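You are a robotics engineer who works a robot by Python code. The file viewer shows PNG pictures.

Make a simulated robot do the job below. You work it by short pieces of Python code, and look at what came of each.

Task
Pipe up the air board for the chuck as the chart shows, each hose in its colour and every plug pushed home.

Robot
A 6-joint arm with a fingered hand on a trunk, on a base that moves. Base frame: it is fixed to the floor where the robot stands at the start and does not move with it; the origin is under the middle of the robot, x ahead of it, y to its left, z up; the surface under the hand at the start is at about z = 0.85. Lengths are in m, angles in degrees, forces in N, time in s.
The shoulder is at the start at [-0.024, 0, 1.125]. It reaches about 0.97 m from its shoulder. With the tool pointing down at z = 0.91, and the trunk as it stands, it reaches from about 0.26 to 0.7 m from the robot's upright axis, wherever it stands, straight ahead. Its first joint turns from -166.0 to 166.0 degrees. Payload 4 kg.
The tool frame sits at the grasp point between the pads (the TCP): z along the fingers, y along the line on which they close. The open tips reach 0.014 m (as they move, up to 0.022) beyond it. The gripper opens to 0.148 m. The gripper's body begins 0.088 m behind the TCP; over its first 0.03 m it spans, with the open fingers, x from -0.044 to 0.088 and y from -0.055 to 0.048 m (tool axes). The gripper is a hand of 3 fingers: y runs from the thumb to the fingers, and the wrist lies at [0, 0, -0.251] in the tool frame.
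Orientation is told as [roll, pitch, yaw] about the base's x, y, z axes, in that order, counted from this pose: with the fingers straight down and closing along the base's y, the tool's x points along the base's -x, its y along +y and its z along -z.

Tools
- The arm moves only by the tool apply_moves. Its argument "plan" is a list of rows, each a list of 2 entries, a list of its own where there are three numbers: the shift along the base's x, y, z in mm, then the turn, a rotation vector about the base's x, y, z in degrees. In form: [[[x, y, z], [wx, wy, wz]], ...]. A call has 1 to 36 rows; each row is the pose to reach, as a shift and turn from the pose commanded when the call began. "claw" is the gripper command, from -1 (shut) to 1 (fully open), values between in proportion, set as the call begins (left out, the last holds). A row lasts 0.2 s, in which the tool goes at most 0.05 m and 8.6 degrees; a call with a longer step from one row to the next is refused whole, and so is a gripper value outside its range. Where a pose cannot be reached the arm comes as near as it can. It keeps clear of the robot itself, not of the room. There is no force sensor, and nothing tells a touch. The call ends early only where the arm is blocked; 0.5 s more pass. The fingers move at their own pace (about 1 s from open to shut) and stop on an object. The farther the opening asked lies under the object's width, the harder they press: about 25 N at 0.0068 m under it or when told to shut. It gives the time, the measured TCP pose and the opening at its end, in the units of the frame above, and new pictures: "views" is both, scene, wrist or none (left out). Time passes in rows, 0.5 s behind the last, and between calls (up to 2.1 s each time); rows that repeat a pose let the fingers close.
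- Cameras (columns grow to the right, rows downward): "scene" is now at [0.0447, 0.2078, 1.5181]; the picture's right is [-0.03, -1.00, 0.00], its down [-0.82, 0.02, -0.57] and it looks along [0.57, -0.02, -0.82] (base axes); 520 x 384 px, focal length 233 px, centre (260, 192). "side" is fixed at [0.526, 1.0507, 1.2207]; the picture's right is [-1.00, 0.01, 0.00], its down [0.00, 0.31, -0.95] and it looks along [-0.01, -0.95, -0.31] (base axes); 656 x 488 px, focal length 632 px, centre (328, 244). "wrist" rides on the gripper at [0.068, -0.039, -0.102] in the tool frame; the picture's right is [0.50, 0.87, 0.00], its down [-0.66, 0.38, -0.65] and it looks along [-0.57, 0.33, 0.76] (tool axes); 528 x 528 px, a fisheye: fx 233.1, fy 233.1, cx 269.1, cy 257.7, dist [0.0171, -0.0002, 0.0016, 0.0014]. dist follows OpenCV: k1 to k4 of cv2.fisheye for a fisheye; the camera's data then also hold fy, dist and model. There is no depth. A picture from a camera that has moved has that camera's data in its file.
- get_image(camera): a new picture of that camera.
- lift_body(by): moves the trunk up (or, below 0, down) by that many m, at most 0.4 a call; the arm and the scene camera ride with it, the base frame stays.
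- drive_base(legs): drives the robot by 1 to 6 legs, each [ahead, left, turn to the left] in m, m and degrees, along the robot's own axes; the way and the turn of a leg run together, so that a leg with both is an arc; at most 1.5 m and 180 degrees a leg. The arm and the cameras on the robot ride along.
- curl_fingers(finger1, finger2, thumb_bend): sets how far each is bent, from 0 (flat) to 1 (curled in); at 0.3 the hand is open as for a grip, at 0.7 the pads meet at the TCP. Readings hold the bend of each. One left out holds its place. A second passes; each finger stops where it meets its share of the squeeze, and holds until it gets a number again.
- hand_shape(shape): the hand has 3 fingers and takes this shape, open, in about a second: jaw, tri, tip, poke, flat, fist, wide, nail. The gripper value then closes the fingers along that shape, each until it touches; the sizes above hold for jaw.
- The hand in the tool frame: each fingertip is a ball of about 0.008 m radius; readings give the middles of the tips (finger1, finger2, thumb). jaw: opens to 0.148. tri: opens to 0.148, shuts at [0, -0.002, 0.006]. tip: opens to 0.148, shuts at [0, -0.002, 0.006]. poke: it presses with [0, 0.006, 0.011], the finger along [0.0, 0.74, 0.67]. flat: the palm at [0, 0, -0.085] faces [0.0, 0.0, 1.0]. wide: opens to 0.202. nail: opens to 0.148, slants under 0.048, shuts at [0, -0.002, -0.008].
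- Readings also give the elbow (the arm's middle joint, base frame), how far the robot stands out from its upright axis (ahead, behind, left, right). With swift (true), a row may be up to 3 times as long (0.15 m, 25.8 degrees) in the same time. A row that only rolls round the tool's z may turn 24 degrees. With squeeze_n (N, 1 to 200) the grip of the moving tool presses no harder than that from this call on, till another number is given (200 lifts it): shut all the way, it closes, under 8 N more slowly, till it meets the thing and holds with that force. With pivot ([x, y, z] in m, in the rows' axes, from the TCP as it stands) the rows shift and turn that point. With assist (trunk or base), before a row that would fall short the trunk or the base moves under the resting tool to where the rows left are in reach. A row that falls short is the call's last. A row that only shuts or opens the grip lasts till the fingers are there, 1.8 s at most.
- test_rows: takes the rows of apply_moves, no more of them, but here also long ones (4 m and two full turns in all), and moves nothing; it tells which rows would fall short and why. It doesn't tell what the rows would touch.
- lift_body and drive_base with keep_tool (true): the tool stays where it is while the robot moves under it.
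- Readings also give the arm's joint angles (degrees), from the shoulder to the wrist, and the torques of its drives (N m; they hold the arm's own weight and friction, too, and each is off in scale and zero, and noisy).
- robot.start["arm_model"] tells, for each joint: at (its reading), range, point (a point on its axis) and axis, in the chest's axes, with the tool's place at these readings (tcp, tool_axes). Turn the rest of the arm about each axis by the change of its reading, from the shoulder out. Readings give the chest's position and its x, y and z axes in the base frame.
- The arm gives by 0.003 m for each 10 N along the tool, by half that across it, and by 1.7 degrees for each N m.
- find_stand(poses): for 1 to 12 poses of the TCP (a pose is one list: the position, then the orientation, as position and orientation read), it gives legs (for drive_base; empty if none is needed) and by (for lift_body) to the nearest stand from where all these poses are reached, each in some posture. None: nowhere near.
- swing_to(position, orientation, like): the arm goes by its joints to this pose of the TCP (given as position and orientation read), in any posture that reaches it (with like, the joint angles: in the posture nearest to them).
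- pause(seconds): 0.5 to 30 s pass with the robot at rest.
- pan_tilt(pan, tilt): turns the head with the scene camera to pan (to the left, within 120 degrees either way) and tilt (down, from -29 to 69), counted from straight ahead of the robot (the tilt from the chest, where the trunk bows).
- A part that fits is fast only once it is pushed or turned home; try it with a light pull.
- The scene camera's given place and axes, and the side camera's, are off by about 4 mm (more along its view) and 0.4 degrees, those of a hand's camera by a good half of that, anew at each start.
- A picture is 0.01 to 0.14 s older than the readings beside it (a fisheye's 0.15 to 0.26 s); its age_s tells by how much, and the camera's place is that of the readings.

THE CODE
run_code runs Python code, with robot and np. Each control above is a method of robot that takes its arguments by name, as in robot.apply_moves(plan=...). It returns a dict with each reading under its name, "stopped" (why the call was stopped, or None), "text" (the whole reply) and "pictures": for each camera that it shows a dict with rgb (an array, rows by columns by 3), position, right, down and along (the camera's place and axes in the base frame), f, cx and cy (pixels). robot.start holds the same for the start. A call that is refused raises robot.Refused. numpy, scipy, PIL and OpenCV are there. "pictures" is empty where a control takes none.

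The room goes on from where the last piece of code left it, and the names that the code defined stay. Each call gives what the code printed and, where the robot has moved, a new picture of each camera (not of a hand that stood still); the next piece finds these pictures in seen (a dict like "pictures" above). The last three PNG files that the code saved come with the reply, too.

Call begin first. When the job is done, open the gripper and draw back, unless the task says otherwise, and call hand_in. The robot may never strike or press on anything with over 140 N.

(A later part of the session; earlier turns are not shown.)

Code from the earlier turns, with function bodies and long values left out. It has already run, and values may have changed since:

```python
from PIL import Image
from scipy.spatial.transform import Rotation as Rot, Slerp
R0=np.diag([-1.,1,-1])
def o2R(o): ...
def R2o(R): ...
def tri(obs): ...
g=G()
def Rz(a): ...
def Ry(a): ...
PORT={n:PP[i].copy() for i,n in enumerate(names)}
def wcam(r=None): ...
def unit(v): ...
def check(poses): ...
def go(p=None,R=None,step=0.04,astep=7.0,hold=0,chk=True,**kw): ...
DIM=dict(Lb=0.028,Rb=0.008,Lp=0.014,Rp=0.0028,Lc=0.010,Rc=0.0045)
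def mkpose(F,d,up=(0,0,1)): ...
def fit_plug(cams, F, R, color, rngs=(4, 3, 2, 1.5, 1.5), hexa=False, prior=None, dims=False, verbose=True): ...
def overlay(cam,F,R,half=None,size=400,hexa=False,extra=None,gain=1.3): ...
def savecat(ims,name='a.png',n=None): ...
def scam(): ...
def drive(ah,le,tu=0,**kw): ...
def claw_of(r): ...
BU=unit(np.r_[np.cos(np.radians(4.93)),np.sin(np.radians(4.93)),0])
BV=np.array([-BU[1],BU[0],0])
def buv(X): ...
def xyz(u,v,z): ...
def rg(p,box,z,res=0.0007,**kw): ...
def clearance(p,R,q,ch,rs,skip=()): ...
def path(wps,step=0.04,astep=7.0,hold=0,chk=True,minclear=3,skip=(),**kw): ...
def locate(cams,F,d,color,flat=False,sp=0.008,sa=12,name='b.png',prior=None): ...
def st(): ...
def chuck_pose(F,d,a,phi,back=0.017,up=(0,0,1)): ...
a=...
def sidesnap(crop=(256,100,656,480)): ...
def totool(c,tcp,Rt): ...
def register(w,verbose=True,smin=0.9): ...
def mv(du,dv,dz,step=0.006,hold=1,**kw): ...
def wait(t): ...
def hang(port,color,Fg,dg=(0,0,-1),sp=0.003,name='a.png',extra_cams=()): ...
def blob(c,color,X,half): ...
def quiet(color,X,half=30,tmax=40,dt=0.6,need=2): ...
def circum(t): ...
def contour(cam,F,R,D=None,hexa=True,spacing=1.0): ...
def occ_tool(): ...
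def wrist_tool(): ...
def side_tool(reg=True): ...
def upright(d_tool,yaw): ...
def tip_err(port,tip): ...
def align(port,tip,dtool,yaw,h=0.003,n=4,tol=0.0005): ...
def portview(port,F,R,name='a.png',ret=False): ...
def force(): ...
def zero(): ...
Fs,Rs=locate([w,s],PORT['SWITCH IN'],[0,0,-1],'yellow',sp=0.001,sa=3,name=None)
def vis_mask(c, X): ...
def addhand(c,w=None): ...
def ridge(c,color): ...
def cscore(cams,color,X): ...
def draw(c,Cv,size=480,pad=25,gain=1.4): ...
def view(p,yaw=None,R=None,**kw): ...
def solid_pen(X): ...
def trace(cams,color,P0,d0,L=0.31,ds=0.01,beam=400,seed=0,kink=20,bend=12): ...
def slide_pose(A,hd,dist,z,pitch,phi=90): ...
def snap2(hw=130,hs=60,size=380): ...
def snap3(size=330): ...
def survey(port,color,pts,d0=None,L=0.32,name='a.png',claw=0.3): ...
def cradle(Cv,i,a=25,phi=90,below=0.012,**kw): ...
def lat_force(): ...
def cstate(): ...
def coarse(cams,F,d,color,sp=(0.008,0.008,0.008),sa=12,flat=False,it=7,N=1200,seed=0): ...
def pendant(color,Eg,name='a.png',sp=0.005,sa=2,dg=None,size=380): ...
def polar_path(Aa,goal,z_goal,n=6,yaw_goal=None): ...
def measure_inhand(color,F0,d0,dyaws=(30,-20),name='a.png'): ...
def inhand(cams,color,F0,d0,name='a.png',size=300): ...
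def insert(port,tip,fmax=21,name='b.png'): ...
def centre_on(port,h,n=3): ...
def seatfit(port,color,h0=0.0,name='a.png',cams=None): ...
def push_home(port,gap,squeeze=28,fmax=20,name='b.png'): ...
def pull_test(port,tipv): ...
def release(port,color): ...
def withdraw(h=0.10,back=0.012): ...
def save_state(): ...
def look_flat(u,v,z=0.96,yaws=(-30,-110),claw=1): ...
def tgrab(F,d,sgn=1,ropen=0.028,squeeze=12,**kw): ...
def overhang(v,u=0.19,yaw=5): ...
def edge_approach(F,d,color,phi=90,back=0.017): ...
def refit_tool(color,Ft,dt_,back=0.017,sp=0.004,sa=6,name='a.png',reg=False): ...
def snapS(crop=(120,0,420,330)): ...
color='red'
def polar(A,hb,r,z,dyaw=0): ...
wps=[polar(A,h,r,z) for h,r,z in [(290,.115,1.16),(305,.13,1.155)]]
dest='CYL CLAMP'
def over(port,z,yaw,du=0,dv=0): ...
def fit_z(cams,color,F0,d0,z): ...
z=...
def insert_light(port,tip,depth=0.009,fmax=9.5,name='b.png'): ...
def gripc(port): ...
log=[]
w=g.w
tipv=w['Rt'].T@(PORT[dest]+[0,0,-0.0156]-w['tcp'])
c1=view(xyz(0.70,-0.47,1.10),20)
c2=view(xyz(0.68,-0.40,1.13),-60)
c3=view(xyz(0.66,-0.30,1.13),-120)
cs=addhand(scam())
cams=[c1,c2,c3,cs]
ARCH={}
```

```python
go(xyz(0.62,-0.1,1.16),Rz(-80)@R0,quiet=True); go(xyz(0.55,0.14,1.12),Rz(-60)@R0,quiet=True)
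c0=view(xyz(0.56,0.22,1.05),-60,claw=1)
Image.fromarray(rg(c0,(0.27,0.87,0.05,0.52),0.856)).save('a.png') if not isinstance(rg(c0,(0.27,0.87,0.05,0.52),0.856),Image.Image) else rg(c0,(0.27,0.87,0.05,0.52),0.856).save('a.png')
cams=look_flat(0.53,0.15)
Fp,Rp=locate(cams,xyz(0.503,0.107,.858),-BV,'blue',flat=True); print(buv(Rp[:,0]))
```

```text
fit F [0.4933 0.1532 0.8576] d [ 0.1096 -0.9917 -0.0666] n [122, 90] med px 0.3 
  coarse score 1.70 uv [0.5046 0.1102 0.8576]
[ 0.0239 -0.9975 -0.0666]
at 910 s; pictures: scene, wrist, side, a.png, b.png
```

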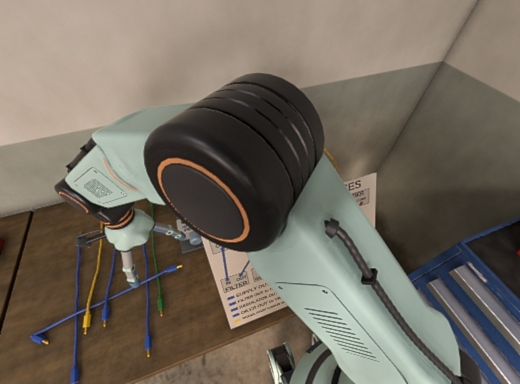

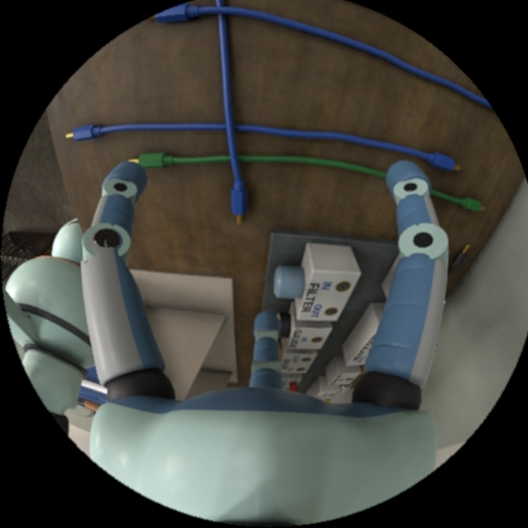

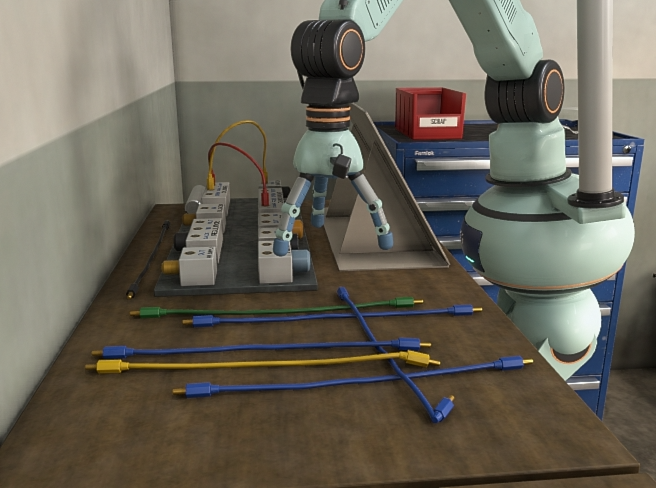

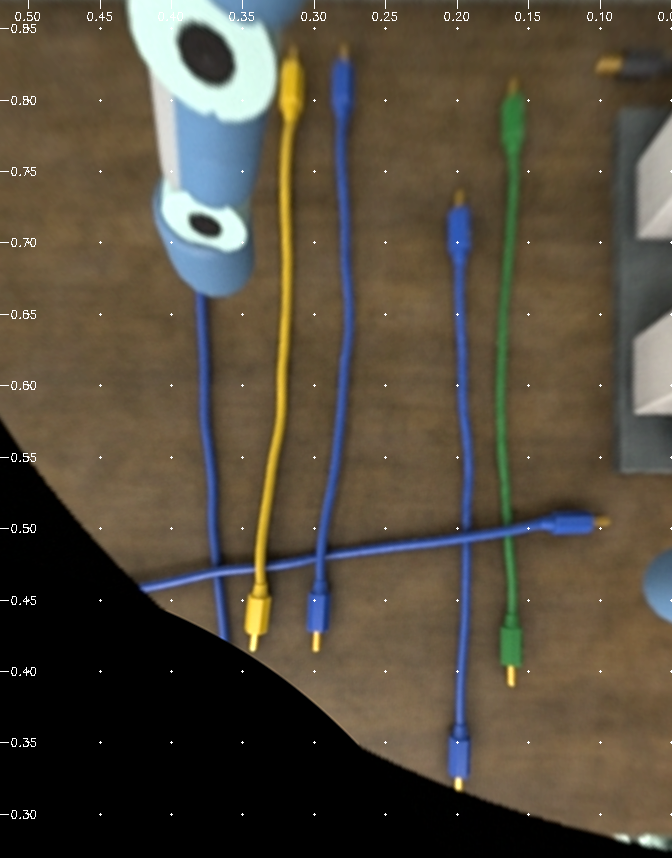

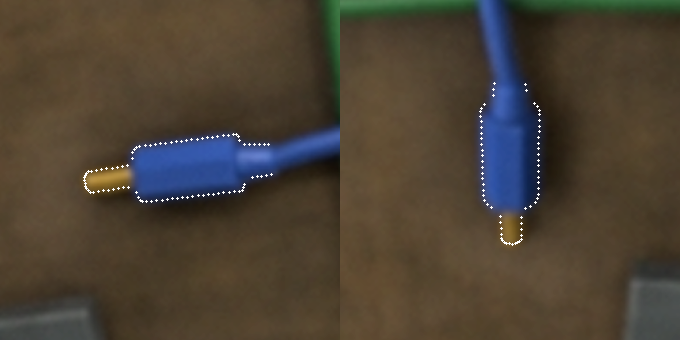

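```python
tgrab(Fp,Rp[:,0],sgn=-1)
Rs=g.R.copy(); z=g.p[2]+0.008
piv=np.array([0.483,0.30]); wps=[]
for h,r,dy in [(-83,.176,3),(-68,.174,22),(-52,.168,45),(-38,.158,66),(-25,.143,85)]:
    wps.append((xyz(piv[0]+r*np.cos(np.radians(h)),piv[1]+r*np.sin(np.radians(h)),z),Rz(dy)@Rs))
print([buv(p).round(3).tolist() for p,_ in wps])
path(wps,step=0.008,astep=5,quiet=True,minclear=-2); st()
```

```text
[(0.6, 'knobs', 'f2', 3), (19.6, 'filter', 'f2', 3), (37.5, 'board', 'f2', 3)]
Traceback (most recent call last):
  File "code123", line 1, in <module>
    tgrab(Fp,Rp[:,0],sgn=-1)
    ~~~~~^^^^^^^^^^^^^^^^^^^
  File "code84", line 4, in tgrab
    go(pg+[0,0,0.05],Rg,claw=claw_of(ropen),quiet=True,**kw); go(pg+[0,0,0.008],Rg,step=0.015,hold=1,quiet=True,**kw)
    ~~^^^^^^^^^^^^^^^^^^^^^^^^^^^^^^^^^^^^^^^^^^^^^^^^^^^^^^
  File "code19", line 9, in go
    return path([(p,R)],step,astep,hold,chk,**kw)
  File "code25", line 59, in path
    if pv['clear'][0][0]<minclear: print(pv['clear']); raise RuntimeError('too close')
                                                       ^^^^^^^^^^^^^^^^^^^^^^^^^^^^^^^
RuntimeError: too close
at 910 s; pictures: none, as the robot has not moved
```

```python
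go(hold=3,claw=claw_of(0.026),quiet=True,chk=False)
tgrab(Fp,Rp[:,0],sgn=-1,ropen=0.026)
Rs=g.R.copy(); z=g.p[2]+0.008
piv=np.array([0.483,0.30]); wps=[]
for h,r,dy in [(-83,.176,3),(-68,.174,22),(-52,.168,45),(-38,.158,66),(-25,.143,85)]:
    wps.append((xyz(piv[0]+r*np.cos(np.radians(h)),piv[1]+r*np.sin(np.radians(h)),z),Rz(dy)@Rs))
print([buv(p).round(3).tolist() for p,_ in wps])
path(wps,step=0.008,astep=5,quiet=True,minclear=-2); st()
```

```text
tips(tool) [[6.7, 6.2, 2.8], [-8.7, 7.1, 3.2], [-0.8, -15.1, 4.7]] open 0.0164 tq [-2.07, -19.63, 0.48, -4.26, 0.26, 0.12, 0.02]
tips(tool) [[7.5, 6.2, 4.0], [-8.6, 6.3, 4.3], [-0.8, -15.1, 4.7]] open 0.0145 tq [-1.7, -20.16, 0.41, -5.58, 0.22, 0.07, -0.01]
[[0.504, 0.125, 0.888], [0.548, 0.139, 0.888], [0.586, 0.168, 0.888], [0.608, 0.203, 0.888], [0.613, 0.24, 0.888]]
tips(tool) [[9.0, 6.0, 4.1], [-8.6, 6.3, 4.3], [-0.8, -15.1, 4.7]] open 0.0154 tq [-2.44, -27.14, 0.24, -6.19, 0.16, 0.07, 0.0]
at 924 s; pictures: scene, wrist, side
```

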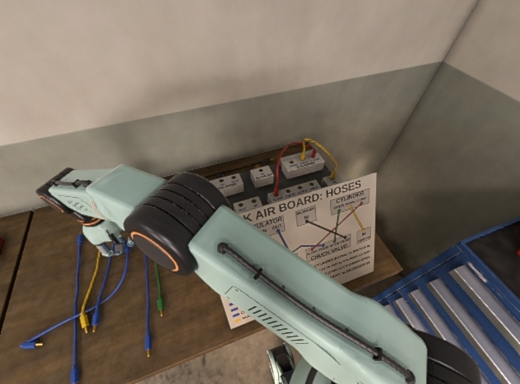

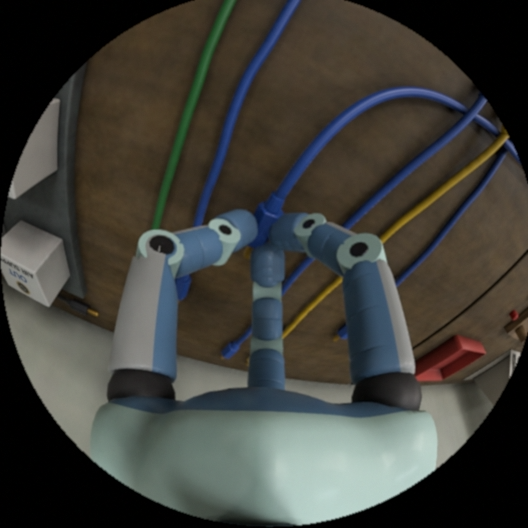

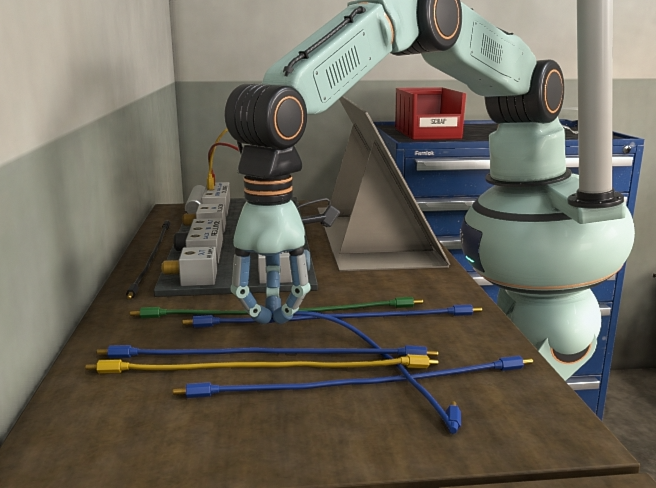

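```python
go(np.r_[g.p[:2],0.867],step=0.005,hold=1,chk=False,quiet=True)
go(hold=3,claw=claw_of(0.023),chk=False,quiet=True)
go(g.p+[0,0,0.09],step=0.015,chk=False,quiet=True)
go(xyz(0.53,0.24,1.02),Rz(-50)@R0,quiet=True,claw=0.6)
drive(-0.09,-0.11)
print(buv(g.p))
c0=view(xyz(0.48,0.22,1.03),-60)
a=rg(c0,(0.27,0.87,0.05,0.52),0.856); (a if isinstance(a,Image.Image) else Image.fromarray(a)).save('a.png')
```

```text
base [0.0587, -0.3151, -0.1] chest [0.0059, -0.3135, 1.1283] tcp [0.4153, 0.1779, 1.0212] None
[0.4291 0.1416 1.0212]
would fall short: row 3 (row 3: the arm is stretched; short by 0.008 m and 1.0 degrees; no clear posture reaches the last pose from here; it does with the base 0.071 m ahead and 0.071 to the left; it does with the tool turned by [14.0, -4.0, 0.0] degrees about the base axes; with assist the robot looks for a place from which the rows are in reach)
fingertips at the last pose, as now bent (base frame): [[0.46, 0.327, 1.024], [0.518, 0.227, 1.024], [0.402, 0.227, 1.024]]
Traceback (most recent call last):
  File "code125", line 7, in <module>
    c0=view(xyz(0.48,0.22,1.03),-60)
  File "code53", line 47, in view
    go(p,Rz(yaw)@R0 if R is None else R,hold=2,quiet=True,**kw); return addhand(register(wcam(),False))
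    ~~^^^^^^^^^^^^^^^^^^^^^^^^^^^^^^^^^^^^^^^^^^^^^^^^^^^^^^^^^
  File "code19", line 9, in go
    return path([(p,R)],step,astep,hold,chk,**kw)
  File "code25", line 61, in path
    if not ok: print(t); raise RuntimeError('out of reach')
                         ^^^^^^^^^^^^^^^^^^^^^^^^^^^^^^^^^^
RuntimeError: out of reach
at 933 s; pictures: scene, wrist, side
```

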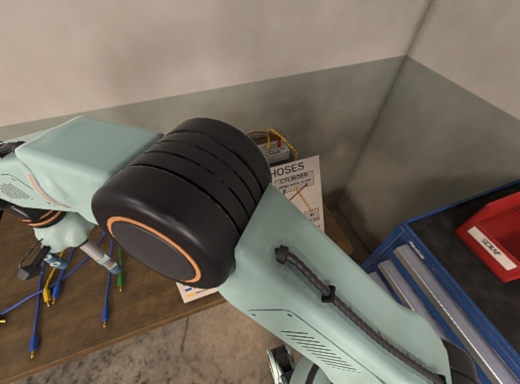

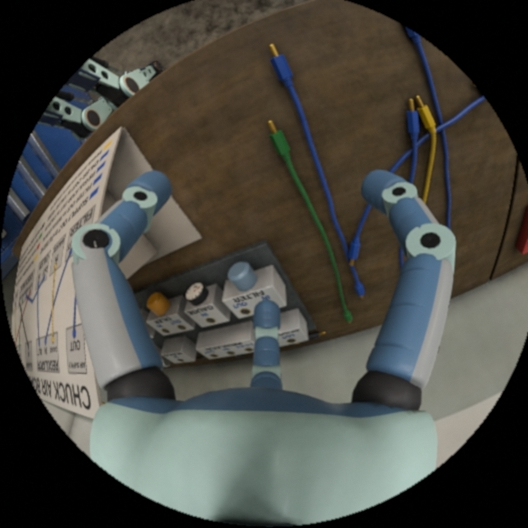

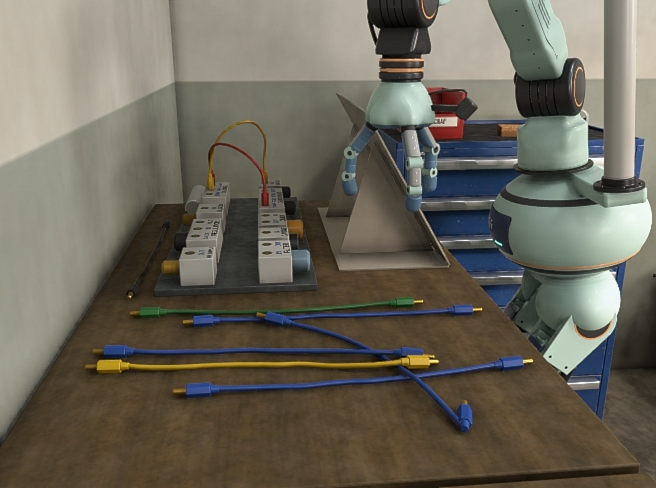

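```python
color='green'
cams=look_flat(0.40,0.185,claw=0.6)
Fp,Rp=locate(cams,xyz(0.405,0.162,.858),-BU,color,flat=True); print(buv(Rp[:,0]))
a=rg(cams[0],(0.27,0.75,0.05,0.45),0.856); (a if isinstance(a,Image.Image) else Image.fromarray(a)).save('a.png')
```

```text
fit F [0.3903 0.1972 0.8581] d [-0.9937 -0.071   0.0873] n [97, 111] med px 0.36 
  coarse score 1.67 uv [0.4058 0.1629 0.8581]
[-0.9961  0.0147  0.0873]
at 937 s; pictures: scene, wrist, side, b.png, a.png
```

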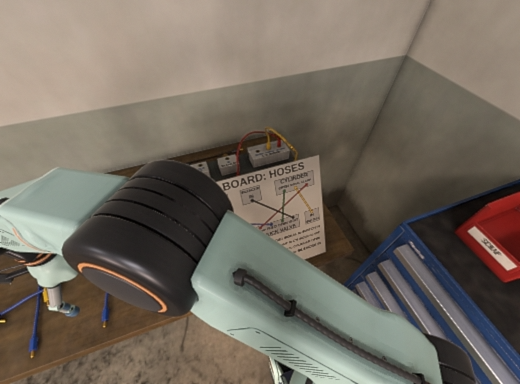

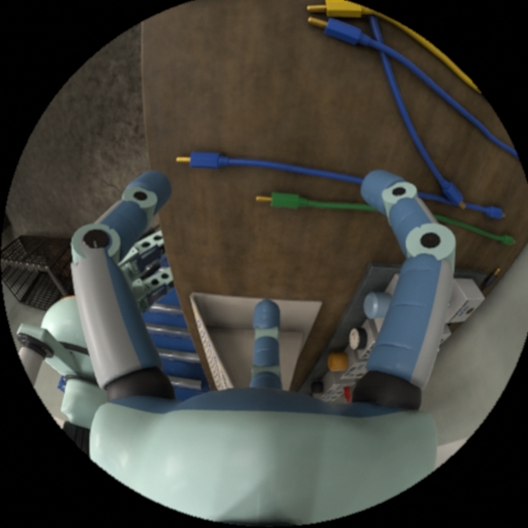

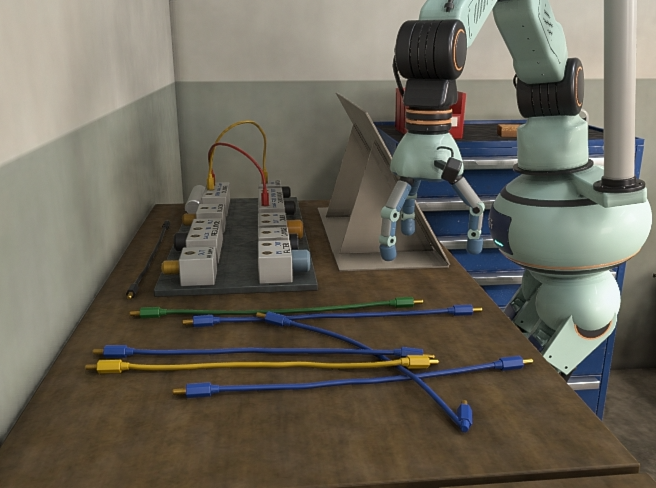

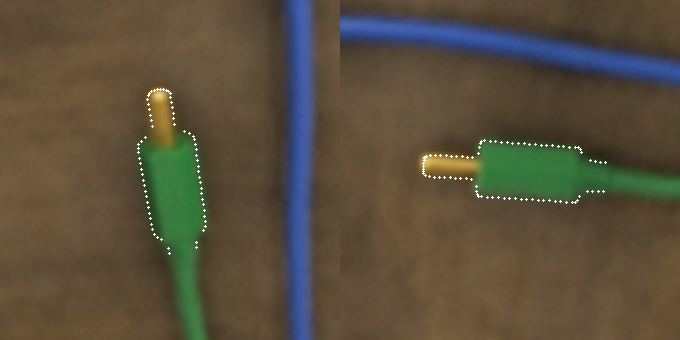

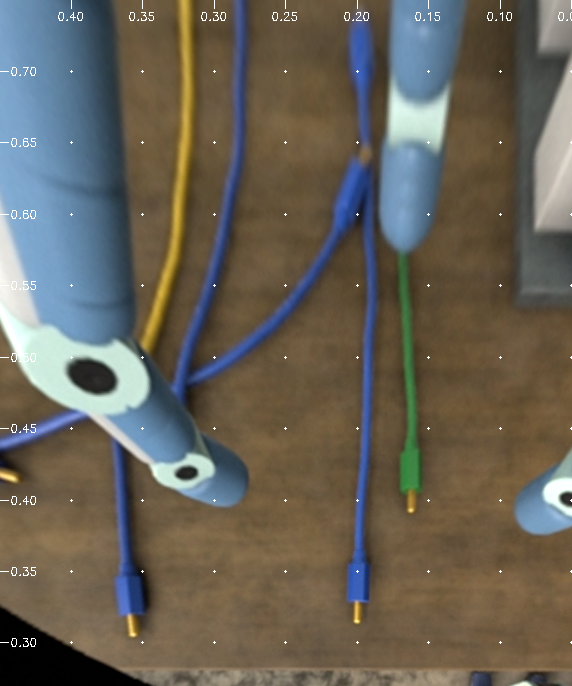

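```python
go(hold=2,claw=claw_of(0.026),quiet=True,chk=False)
tgrab(Fp,Rp[:,0],ropen=0.026)
def overhang(v,u=0.205,yaw=5,zr=0.845,tilt=16):
    go(xyz(u,v,g.p[2]),Rz(yaw)@R0,step=0.015,quiet=True,minclear=-2); st()
    go(xyz(u+0.002,v,zr),Ry(-tilt)@Rz(yaw)@R0,step=0.01,astep=5,hold=1,quiet=True)
    go(hold=4,claw=claw_of(0.04),chk=False,quiet=True)
    go(xyz(u+0.01,v,0.91),Rz(yaw)@R0,step=0.02,hold=1,claw=0.3,quiet=True); wait(1)
    wa=wcam(); sa=scam(); go(xyz(u+0.01,v+0.015,0.90),Rz(-100)@R0,hold=2,quiet=True); wb=wcam()
    return [wa,wb,sa]
vv=0.155
cams=overhang(vv)
Fe,Re=locate(cams,xyz(.198,vv,.83),-BU*.9+[0,0,-.43],color,sp=.012,sa=15); print(buv(Re[:,0]),np.degrees(np.arcsin(-Re[2,0])))
```

```text
tips(tool) [[11.2, 7.1, 5.0], [-12.9, 8.5, 6.8], [0.5, -15.5, 6.4]] open 0.0144 tq [-2.42, -23.33, 0.4, -5.41, 0.17, 0.16, 0.04]
tips(tool) [[11.2, 7.1, 5.0], [-9.8, 5.6, 4.9], [0.4, -14.3, 5.1]] open 0.0136 tq [-2.76, -24.3, 0.5, -6.33, 0.15, 0.16, 0.05]
tips(tool) [[9.2, 8.0, 5.2], [-6.9, 2.8, 3.1], [1.0, -9.6, 4.3]] open 0.0118 tq [-1.69, -20.04, 0.4, -4.97, 0.17, 0.18, -0.03]
fit F [0.1776 0.1875 0.8001] d [-0.8174 -0.0663 -0.5722] n [75, 81, 43] med px 0.33 
  coarse score 0.93 uv [0.1931 0.1716 0.8001]
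[-0.8201  0.0042 -0.5722] 34.907052430782365
at 960 s; pictures: scene, wrist, side, b.png
```

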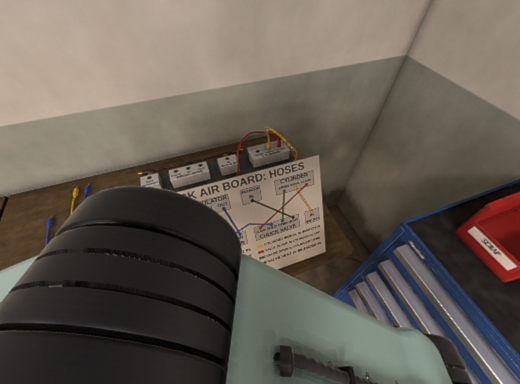

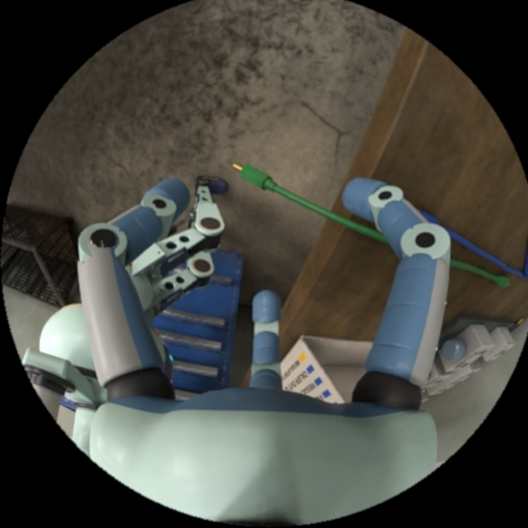

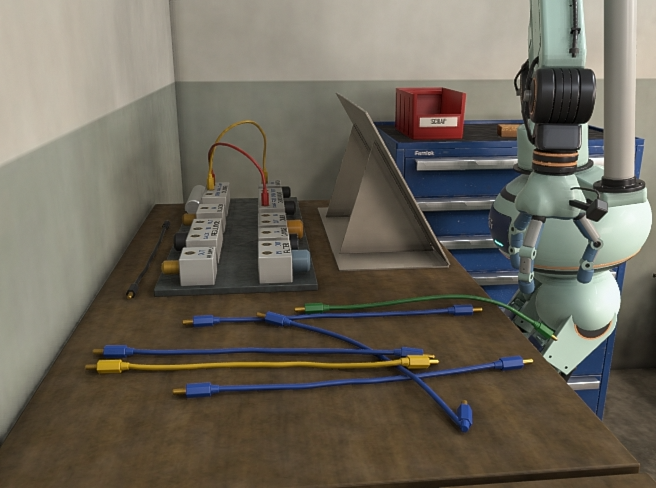

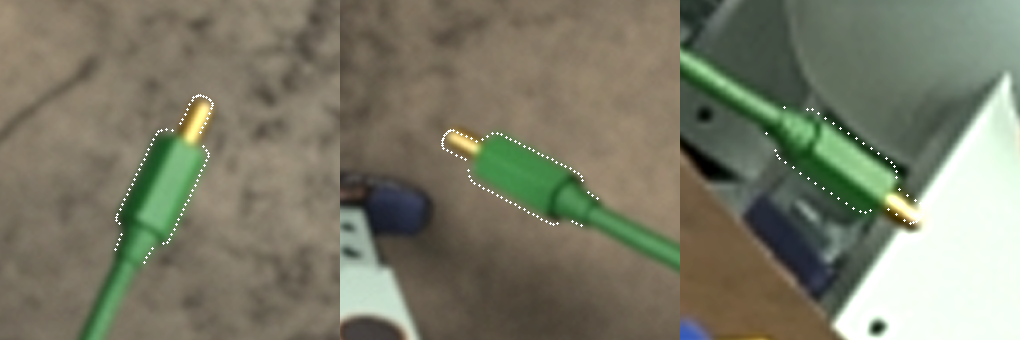

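```python
wait(1.5)
cams=[wcam(),scam()]
Fe,Re=locate(cams,Fe,Re[:,0],color,sp=.003,sa=3,name=None)
e,F2,R2=edge_approach(Fe,Re[:,0],color)
print(R2[:,0], F2)
```

```text
fit F [0.1792 0.1886 0.7993] d [-0.7634 -0.0571 -0.6434] n [80, 52] med px 0.62 
  coarse score 1.11 uv [0.1947 0.1725 0.7993]
a 16 (2.6, 'table', 'f1')
fit F [-0.0043 -0.004   0.0292] d [ 0.0087 -0.3459  0.9382] n [100, 9] med px 0.29 
  coarse score 1.04 uv [-0.0046 -0.0037  0.0292]
grip point off by [-4.4  1.8  7.2] by readings [-0.2 -1.   0.5]
[ 0.0087 -0.3459  0.9382] [-0.0043 -0.004   0.0292]
at 965 s; pictures: scene, wrist, side, a.png
```

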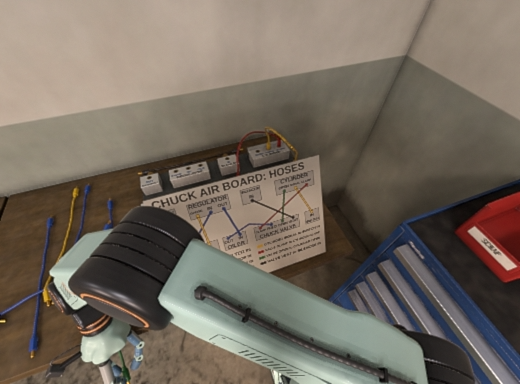

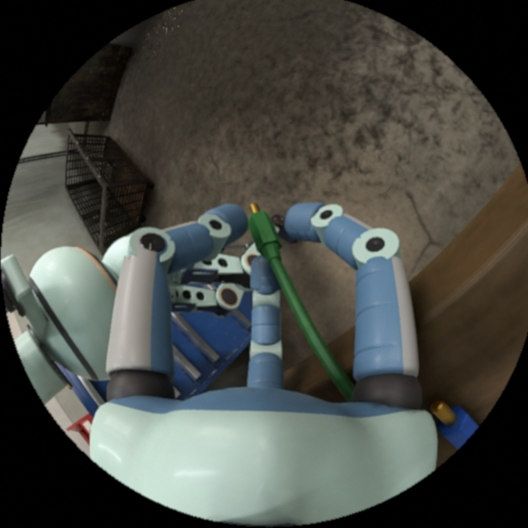

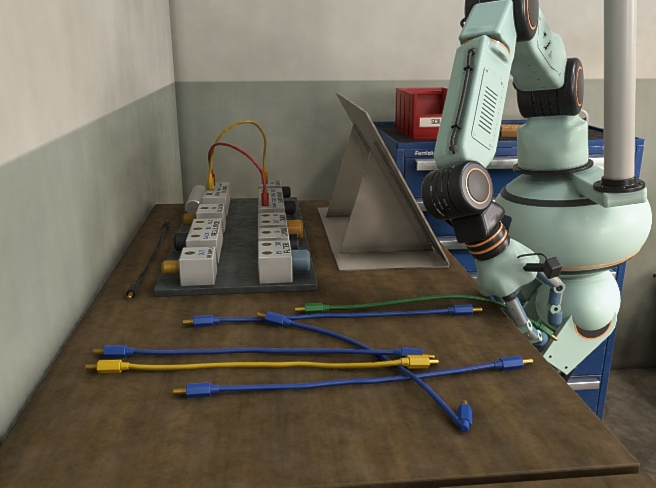

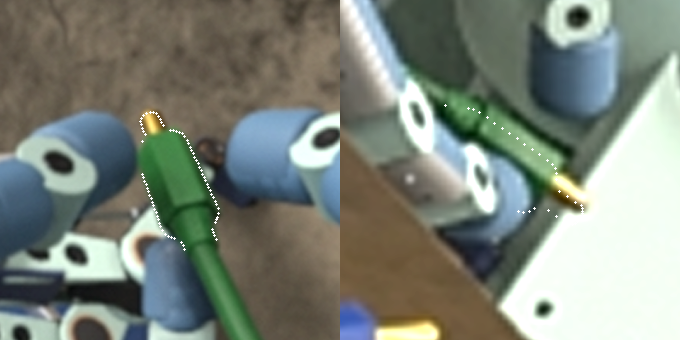

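```python
cw=wrist_tool(); cs=side_tool(False)
c0=dict(tcp=np.array(g.last['position']),Rt=o2R(g.last['orientation']))
F1t=c0['Rt'].T@(np.array([0.1776,0.1875,0.8001])-c0['tcp']); d1t=c0['Rt'].T@np.array([-0.8174,-0.0663,-0.5722]); print(F1t,d1t)
Fw,Rw=fit_plug([cw],*mkpose(F1t,d1t),color,rngs=(3,2,1.5,1.5))
savecat([overlay(c,F,R,size=340) for F,R in [mkpose(F1t,d1t),(Fw,Rw)] for c in (cw,cs)],'a.png')
```

```text
[-0.0012 -0.0075  0.0231] [-0.0063 -0.3615  0.9323]
fit F [-0.0048 -0.0037  0.0297] d [-0.0041 -0.3361  0.9418] n [84] med px 0.3
at 965 s; pictures: a.png
```

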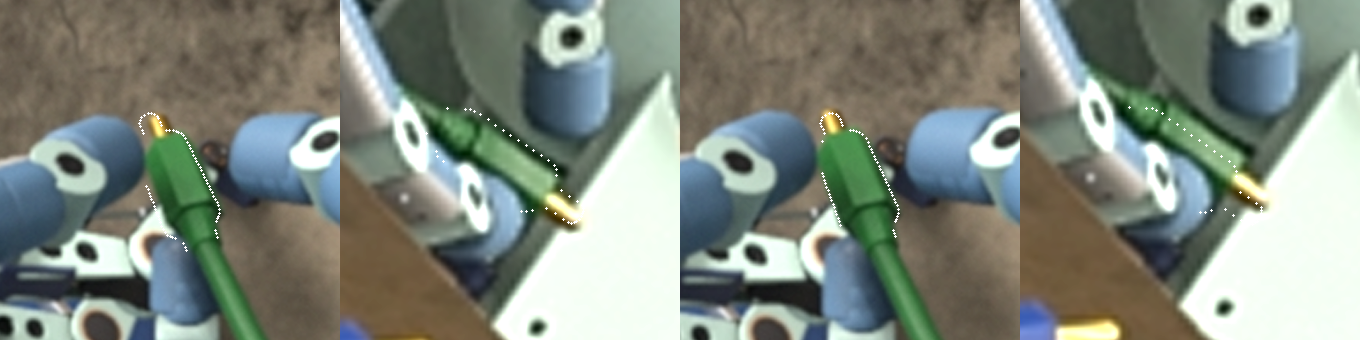

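```python
Fm=np.array([-0.0026,-0.006,0.0255]); dm=unit([0,-0.345,0.94])
T=np.array(g.last['fingertips'])
ex=[t+0.008*np.array([0,np.cos(a),np.sin(a)]) for t in T[[0,2]] for a in np.linspace(0,2*np.pi,9)]
savecat([overlay(cw,*mkpose(Fm,dm),size=520),overlay(cs,*mkpose(Fm,dm),size=520,extra=ex)],'a.png')
```

```text
at 965 s; pictures: a.png
```

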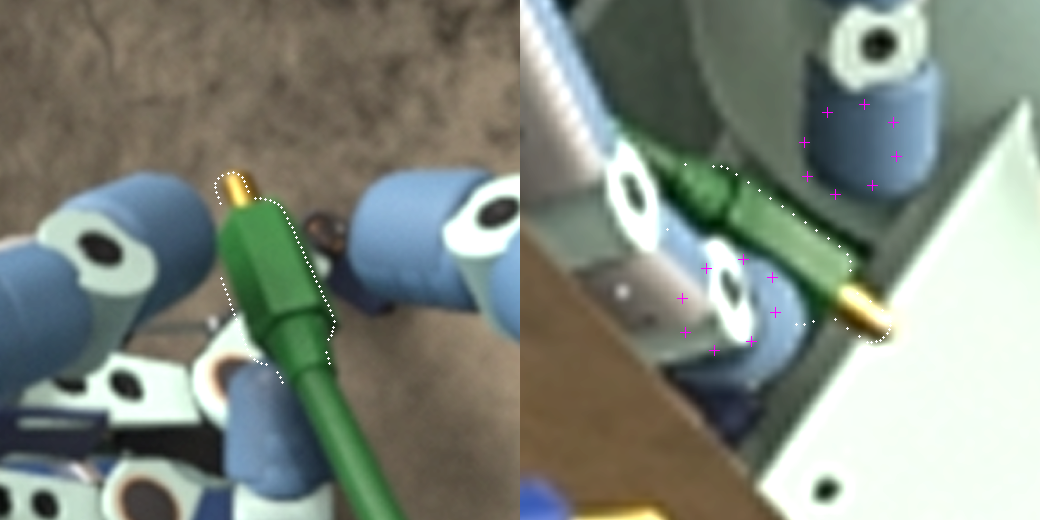

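```python
e=np.array([-0.0025,0.0,0.0022])
print(clearance(g.p+g.R@e,g.R,None,None,[0.021]*3)[:2])
go(g.p+g.R@e,hold=3,quiet=True,minclear=-2); ims=[]; snap3()
go(hold=5,claw=-1,squeeze_n=25,chk=False,quiet=True); cstate(); snap3()
savecat(ims,'a.png')
```

```text
[(2.5, 'table', 'f1'), (124.5, 'chart', 'f2')]
tips [[10.9, 6.6, 4.7], [-10.0, 6.1, 5.9], [0.2, -10.1, 5.8]] centre [0.6 1.4] R 11.5 angles [ 27. 156. -92.]
at 969 s; pictures: scene, wrist, side, a.png
```

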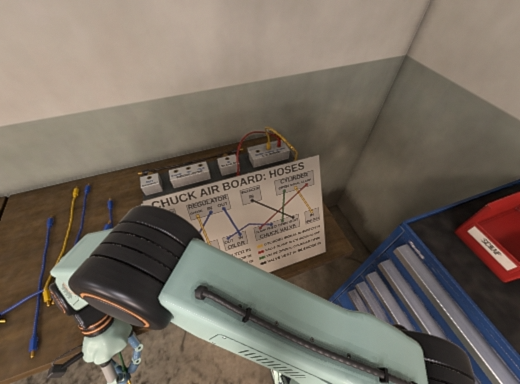

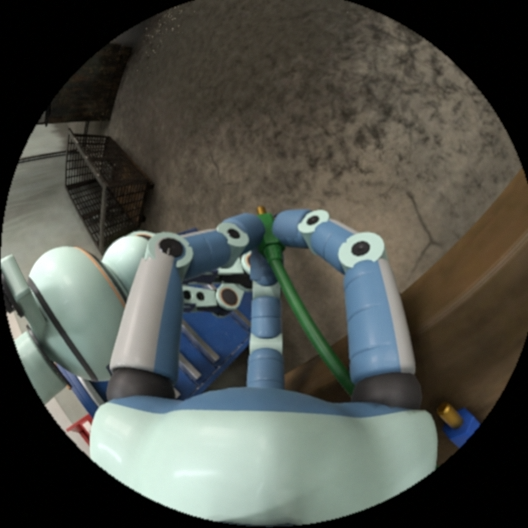

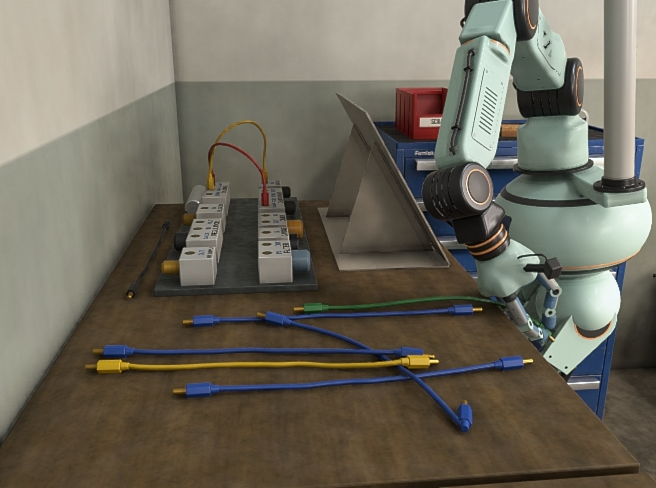

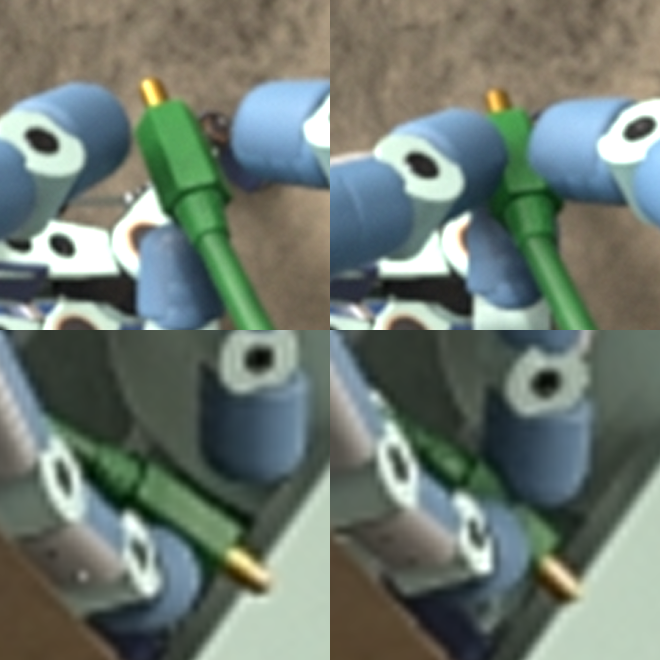

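```python
def lift_out(v):
    ims=[]
    go(g.p+xyz(-0.004,0,0.04),None,step=0.012,quiet=True,minclear=-3)
    go(xyz(0.21,v,0.92),Rot.from_rotvec(0.5*Rot.from_matrix(Rz(-90)@R0@g.R.T).as_rotvec()).as_matrix()@g.R,step=0.015,astep=5,quiet=True,minclear=-3); cstate()
    go(xyz(0.24,v,0.99),Rz(-90)@R0,step=0.02,astep=5,quiet=True)
    go(xyz(0.30,v,1.10),Rz(-90)@R0,step=0.02,quiet=True); cstate()
    go(xyz(0.33,v,1.19),Rz(-90)@R0,step=0.02,quiet=True)
lift_out(0.17)
go(xyz(0.42,0.15,1.19),Rz(-60)@R0,step=0.015,astep=3,quiet=True); cstate()
drive(0.09,0.07); wait(1); print(buv(g.p))
Fi,Ri=measure_inhand(color,np.array([0.0005,-0.001,0.021]),unit([0,-0.1,1.]),dyaws=(25,-25))
```

```text
tips [[10.8, 5.9, 4.9], [-8.8, 6.2, 5.0], [0.2, -10.1, 5.8]] centre [0.9 0.9] R 11.1 angles [ 27. 152. -94.]
tips [[10.8, 5.9, 4.9], [-8.8, 6.2, 5.0], [0.2, -10.1, 5.8]] centre [0.9 0.9] R 11.1 angles [ 27. 152. -94.]
tips [[10.8, 7.4, 4.6], [-10.7, 6.0, 5.6], [0.2, -10.1, 5.8]] centre [0.4 1.8] R 11.9 angles [ 28. 159. -91.]
base [0.1505, -0.2398, -0.1] chest [0.0974, -0.2436, 1.129] tcp [0.4959, 0.2561, 1.1906] None
[0.5161 0.2125 1.1906]
fit F [0.0011 0.0007 0.0204] d [-0.0462 -0.0562  0.9973] n [20, 46, 53, 33, 45, 18] med px 0.37 
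in hand F [ 1.1  0.7 20.4] tip [ 0.5 -0.1 34.9] tilt xy [-2.6 -3.2] centre [0.6 1.  5.2]
at 989 s; pictures: scene, wrist, side, a.png
```

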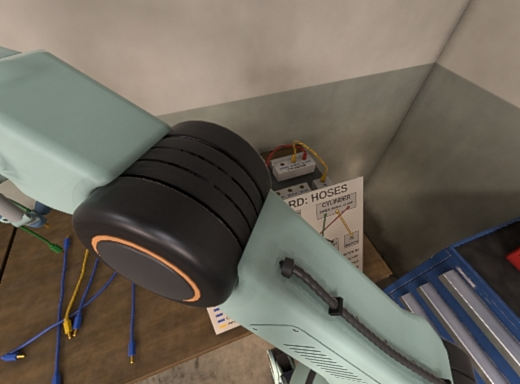

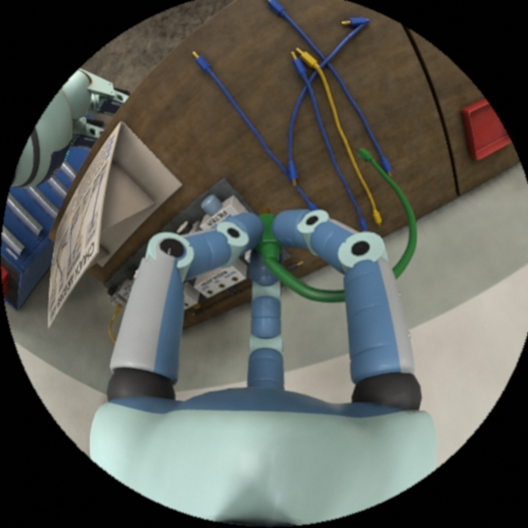

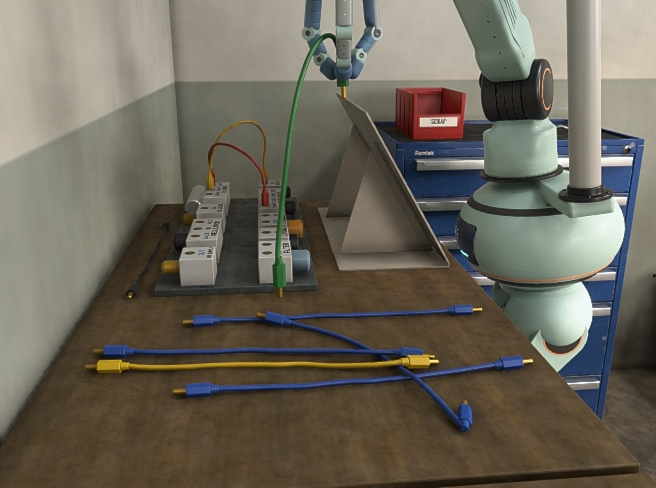

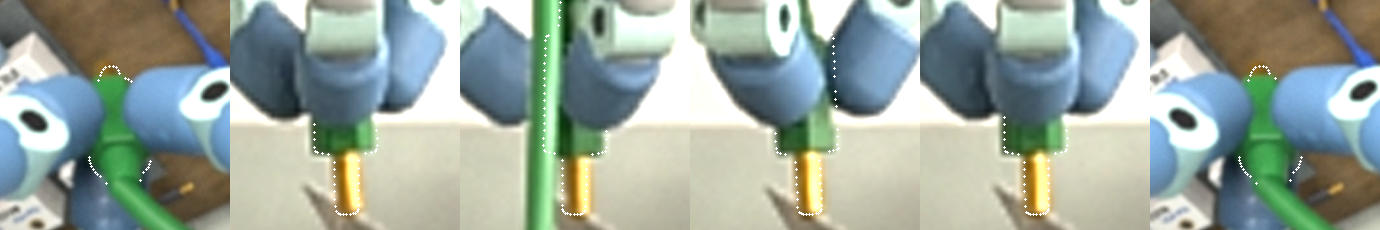

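```python
ims=[]
for k in range(3):
    wait(1.3); w=wcam(); s=scam(); ims.append(np.vstack([w['rgb'][60:360,200:500],s['rgb'][10:310,180:480]]))
savecat(ims,'a.png')
```

```text
at 994 s; pictures: scene, wrist, side, a.png
```

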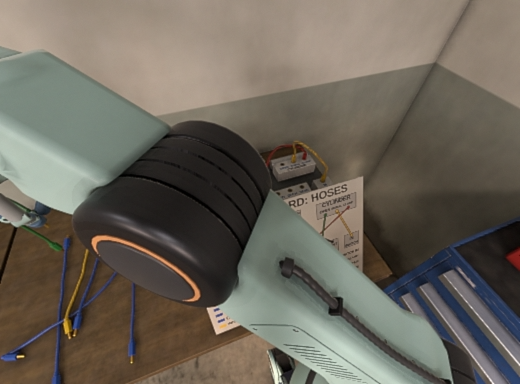

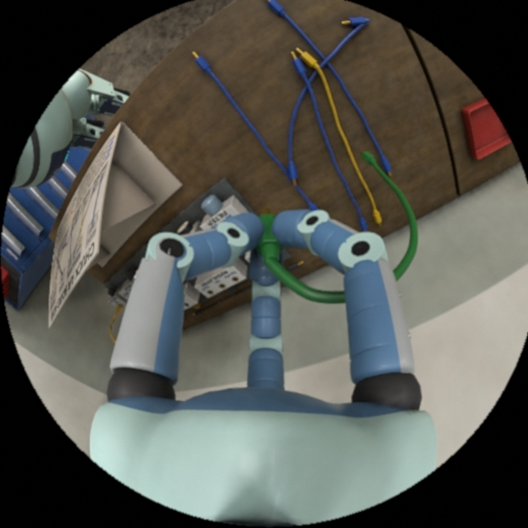

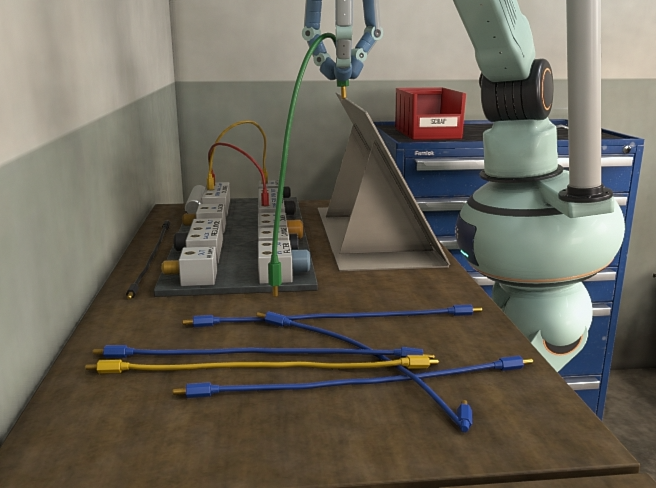

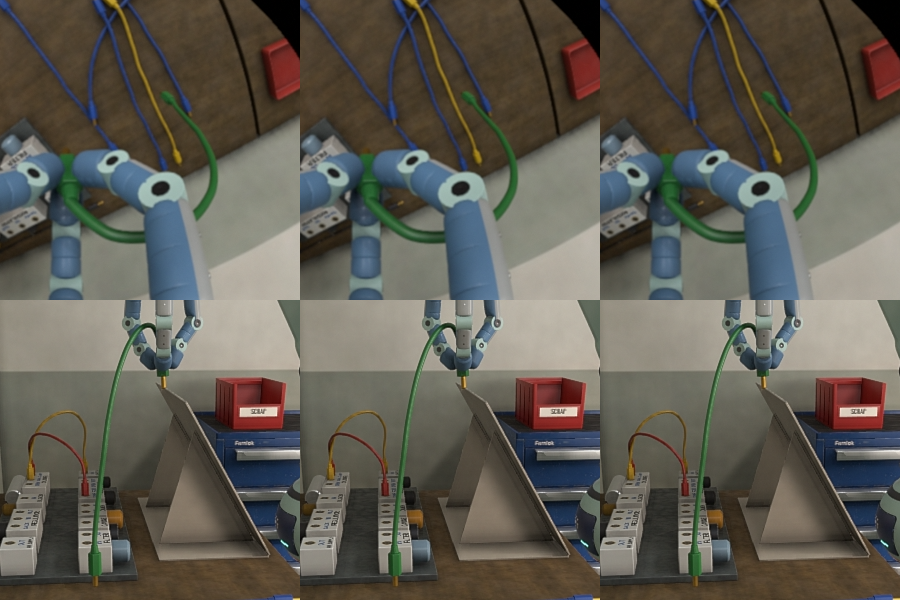

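```python
X,r_=tri([(w,367,156),(s,276,272)]); d=X-g.p; print(r_,buv(X),buv(d),'heading rel. tool +y: %.0f'%(np.degrees(np.arctan2(d[1],d[0]))-(R2o(g.R)[2]+90)))
```

```text
[array([0.2046, 0.5359]), array([0.6844, 0.2886])] [0.6057 0.3267 0.9715] [ 0.0896  0.1142 -0.2191] heading rel. tool +y: 27
at 994 s; pictures: none, as the robot has not moved
```

```python
tip=Fi+DIM['Lp']*Ri[:,0]; dt=Ri[:,0].copy(); ims=[]
go(xyz(0.69,0.05,1.19),Rz(-9)@R0,step=0.012,astep=3,quiet=True)
go(xyz(0.70,-0.225,1.19),Rz(-9)@R0,step=0.012,quiet=True,hold=3); cstate(); wait(3); snapS()
savecat(ims,'a.png')
```

```text
would fall short: row 19, 20 (row 19: the arm is stretched; short by 0.01 m and 2.0 degrees; no clear posture reaches the last pose from here; it does with the base 0.1 m ahead and 0.0 to the left; it does with the tool turned by [9.0, -12.0, 0.0] degrees about the base axes; with assist the robot looks for a place from which the rows are in reach)
fingertips at the last pose, as now bent (base frame): [[0.675, 0.116, 1.185], [0.695, 0.112, 1.185], [0.683, 0.099, 1.185]]
Traceback (most recent call last):
  File "code135", line 2, in <module>
    go(xyz(0.69,0.05,1.19),Rz(-9)@R0,step=0.012,astep=3,quiet=True)
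    ~~^^^^^^^^^^^^^^^^^^^^^^^^^^^^^^^^^^^^^^^^^^^^^^^^^^^^^^^^^^^^^
  File "code19", line 9, in go
    return path([(p,R)],step,astep,hold,chk,**kw)
  File "code25", line 61, in path
    if not ok: print(t); raise RuntimeError('out of reach')
                         ^^^^^^^^^^^^^^^^^^^^^^^^^^^^^^^^^^
RuntimeError: out of reach
at 994 s; pictures: scene, wrist, side
```

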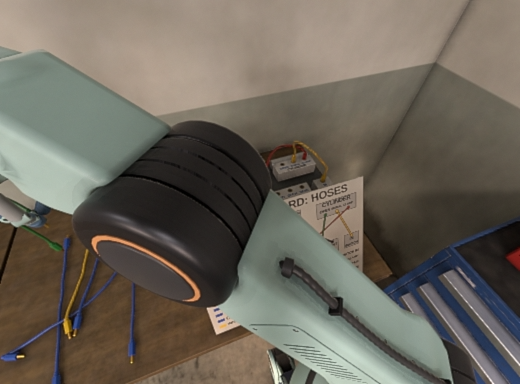

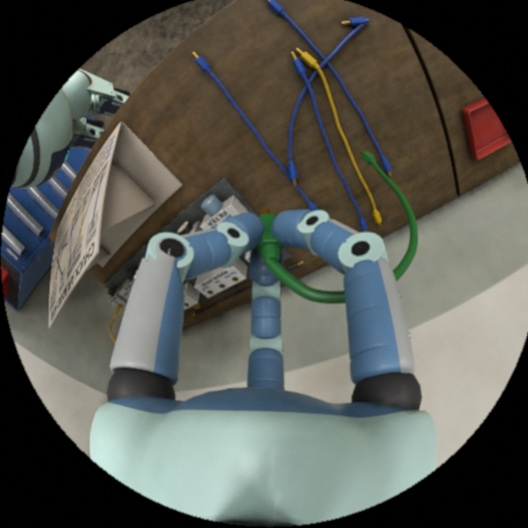

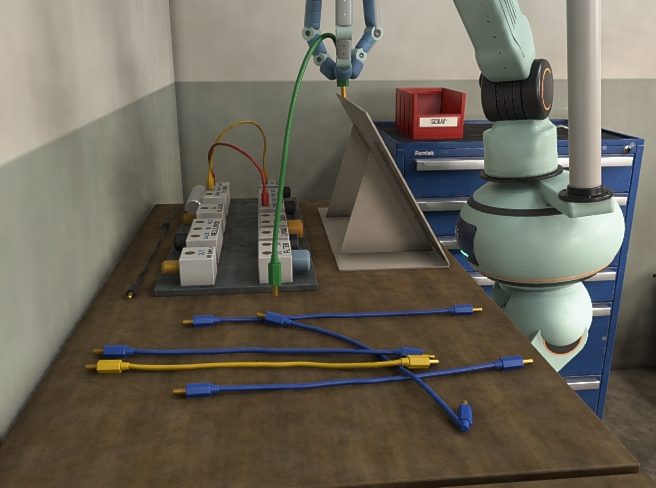

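```python
path([(xyz(0.63,0.05,1.19),Rz(-20)@R0),(xyz(0.68,-0.10,1.19),Rz(-9)@R0),(xyz(0.70,-0.225,1.19),Rz(-9)@R0)],step=0.012,astep=3,quiet=True,hold=3); cstate(); wait(3); snapS()
savecat(ims,'a.png')
print(check([(xyz(0.785,-0.34,1.08),Rz(-9)@R0),(xyz(0.785,-0.351,0.95),Rz(-9)@R0)]))
```

```text
tips [[10.5, 6.0, 4.9], [-9.9, 5.6, 5.8], [0.2, -10.1, 5.8]] centre [0.4 1.1] R 11.2 angles [ 26. 156. -91.]
(True, 'every row is in reach\nfingertips at the last pose, as now bent (base frame): [[0.804, -0.275, 0.945], [0.824, -0.278, 0.945], [0.812, -0.292, 0.945]]')
at 1006 s; pictures: scene, wrist, side, a.png
```

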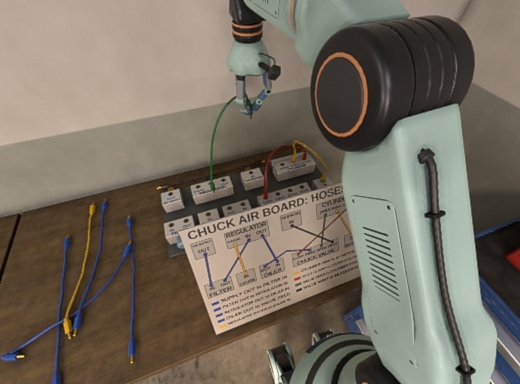

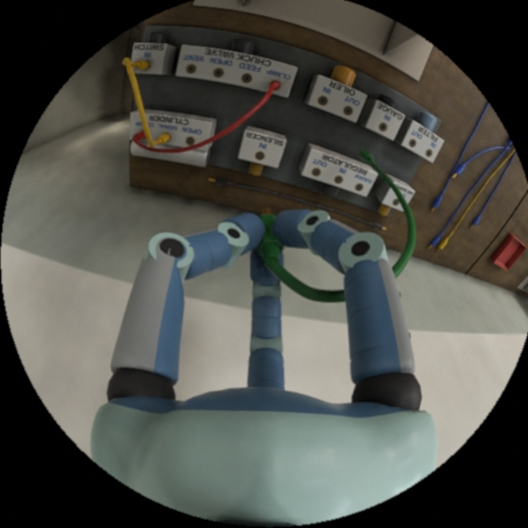

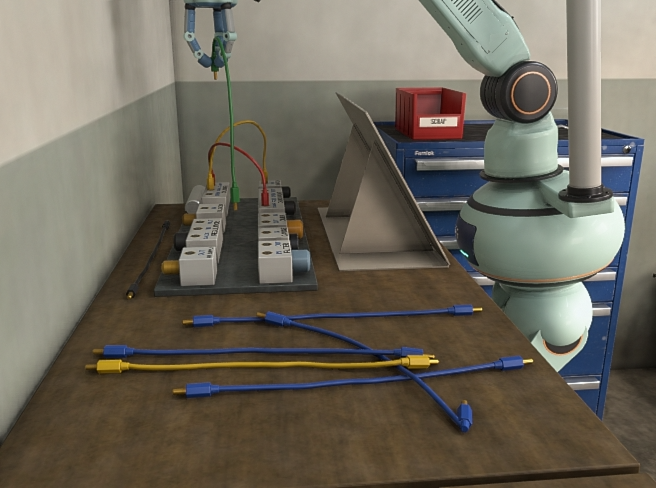

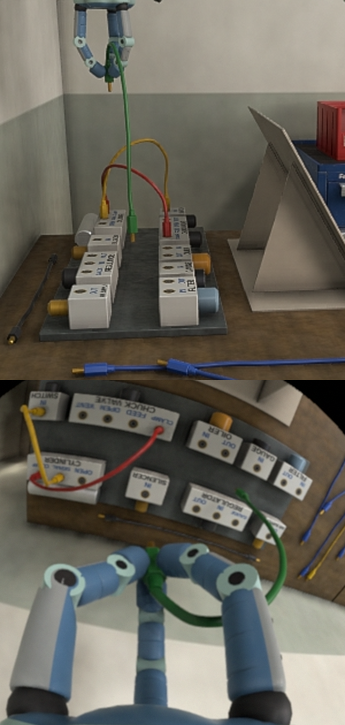

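```python
ims=[]
go(xyz(0.70,-0.225,1.11),None,step=0.01,quiet=True,hold=1); snapS()
go(xyz(0.75,-0.25,1.065),None,step=0.01,quiet=True,hold=1); snapS()
go(xyz(0.783,-0.30,1.00),None,step=0.01,quiet=True,hold=1); snapS()
go(xyz(0.783,-0.345,0.962),None,step=0.008,quiet=True,hold=1); snapS(); cstate()
savecat(ims,'b.png')
Fi2,Ri2=measure_inhand(color,Fi,dt,dyaws=(-15,))
```

```text
tips [[10.5, 6.0, 4.9], [-8.7, 5.8, 4.7], [0.2, -10.1, 5.8]] centre [1.  0.8] R 10.9 angles [ 29. 152. -94.]
fit F [0.0005 0.0002 0.0207] d [ 0.0474 -0.0219  0.9986] n [22, 32, 27, 33, 27] med px 0.27 
in hand F [ 0.5  0.2 20.7] tip [ 1.2 -0.1 35.3] tilt xy [ 2.7 -1.3] centre [1.  0.8 5.1]
at 1019 s; pictures: scene, wrist, side, b.png, a.png
```

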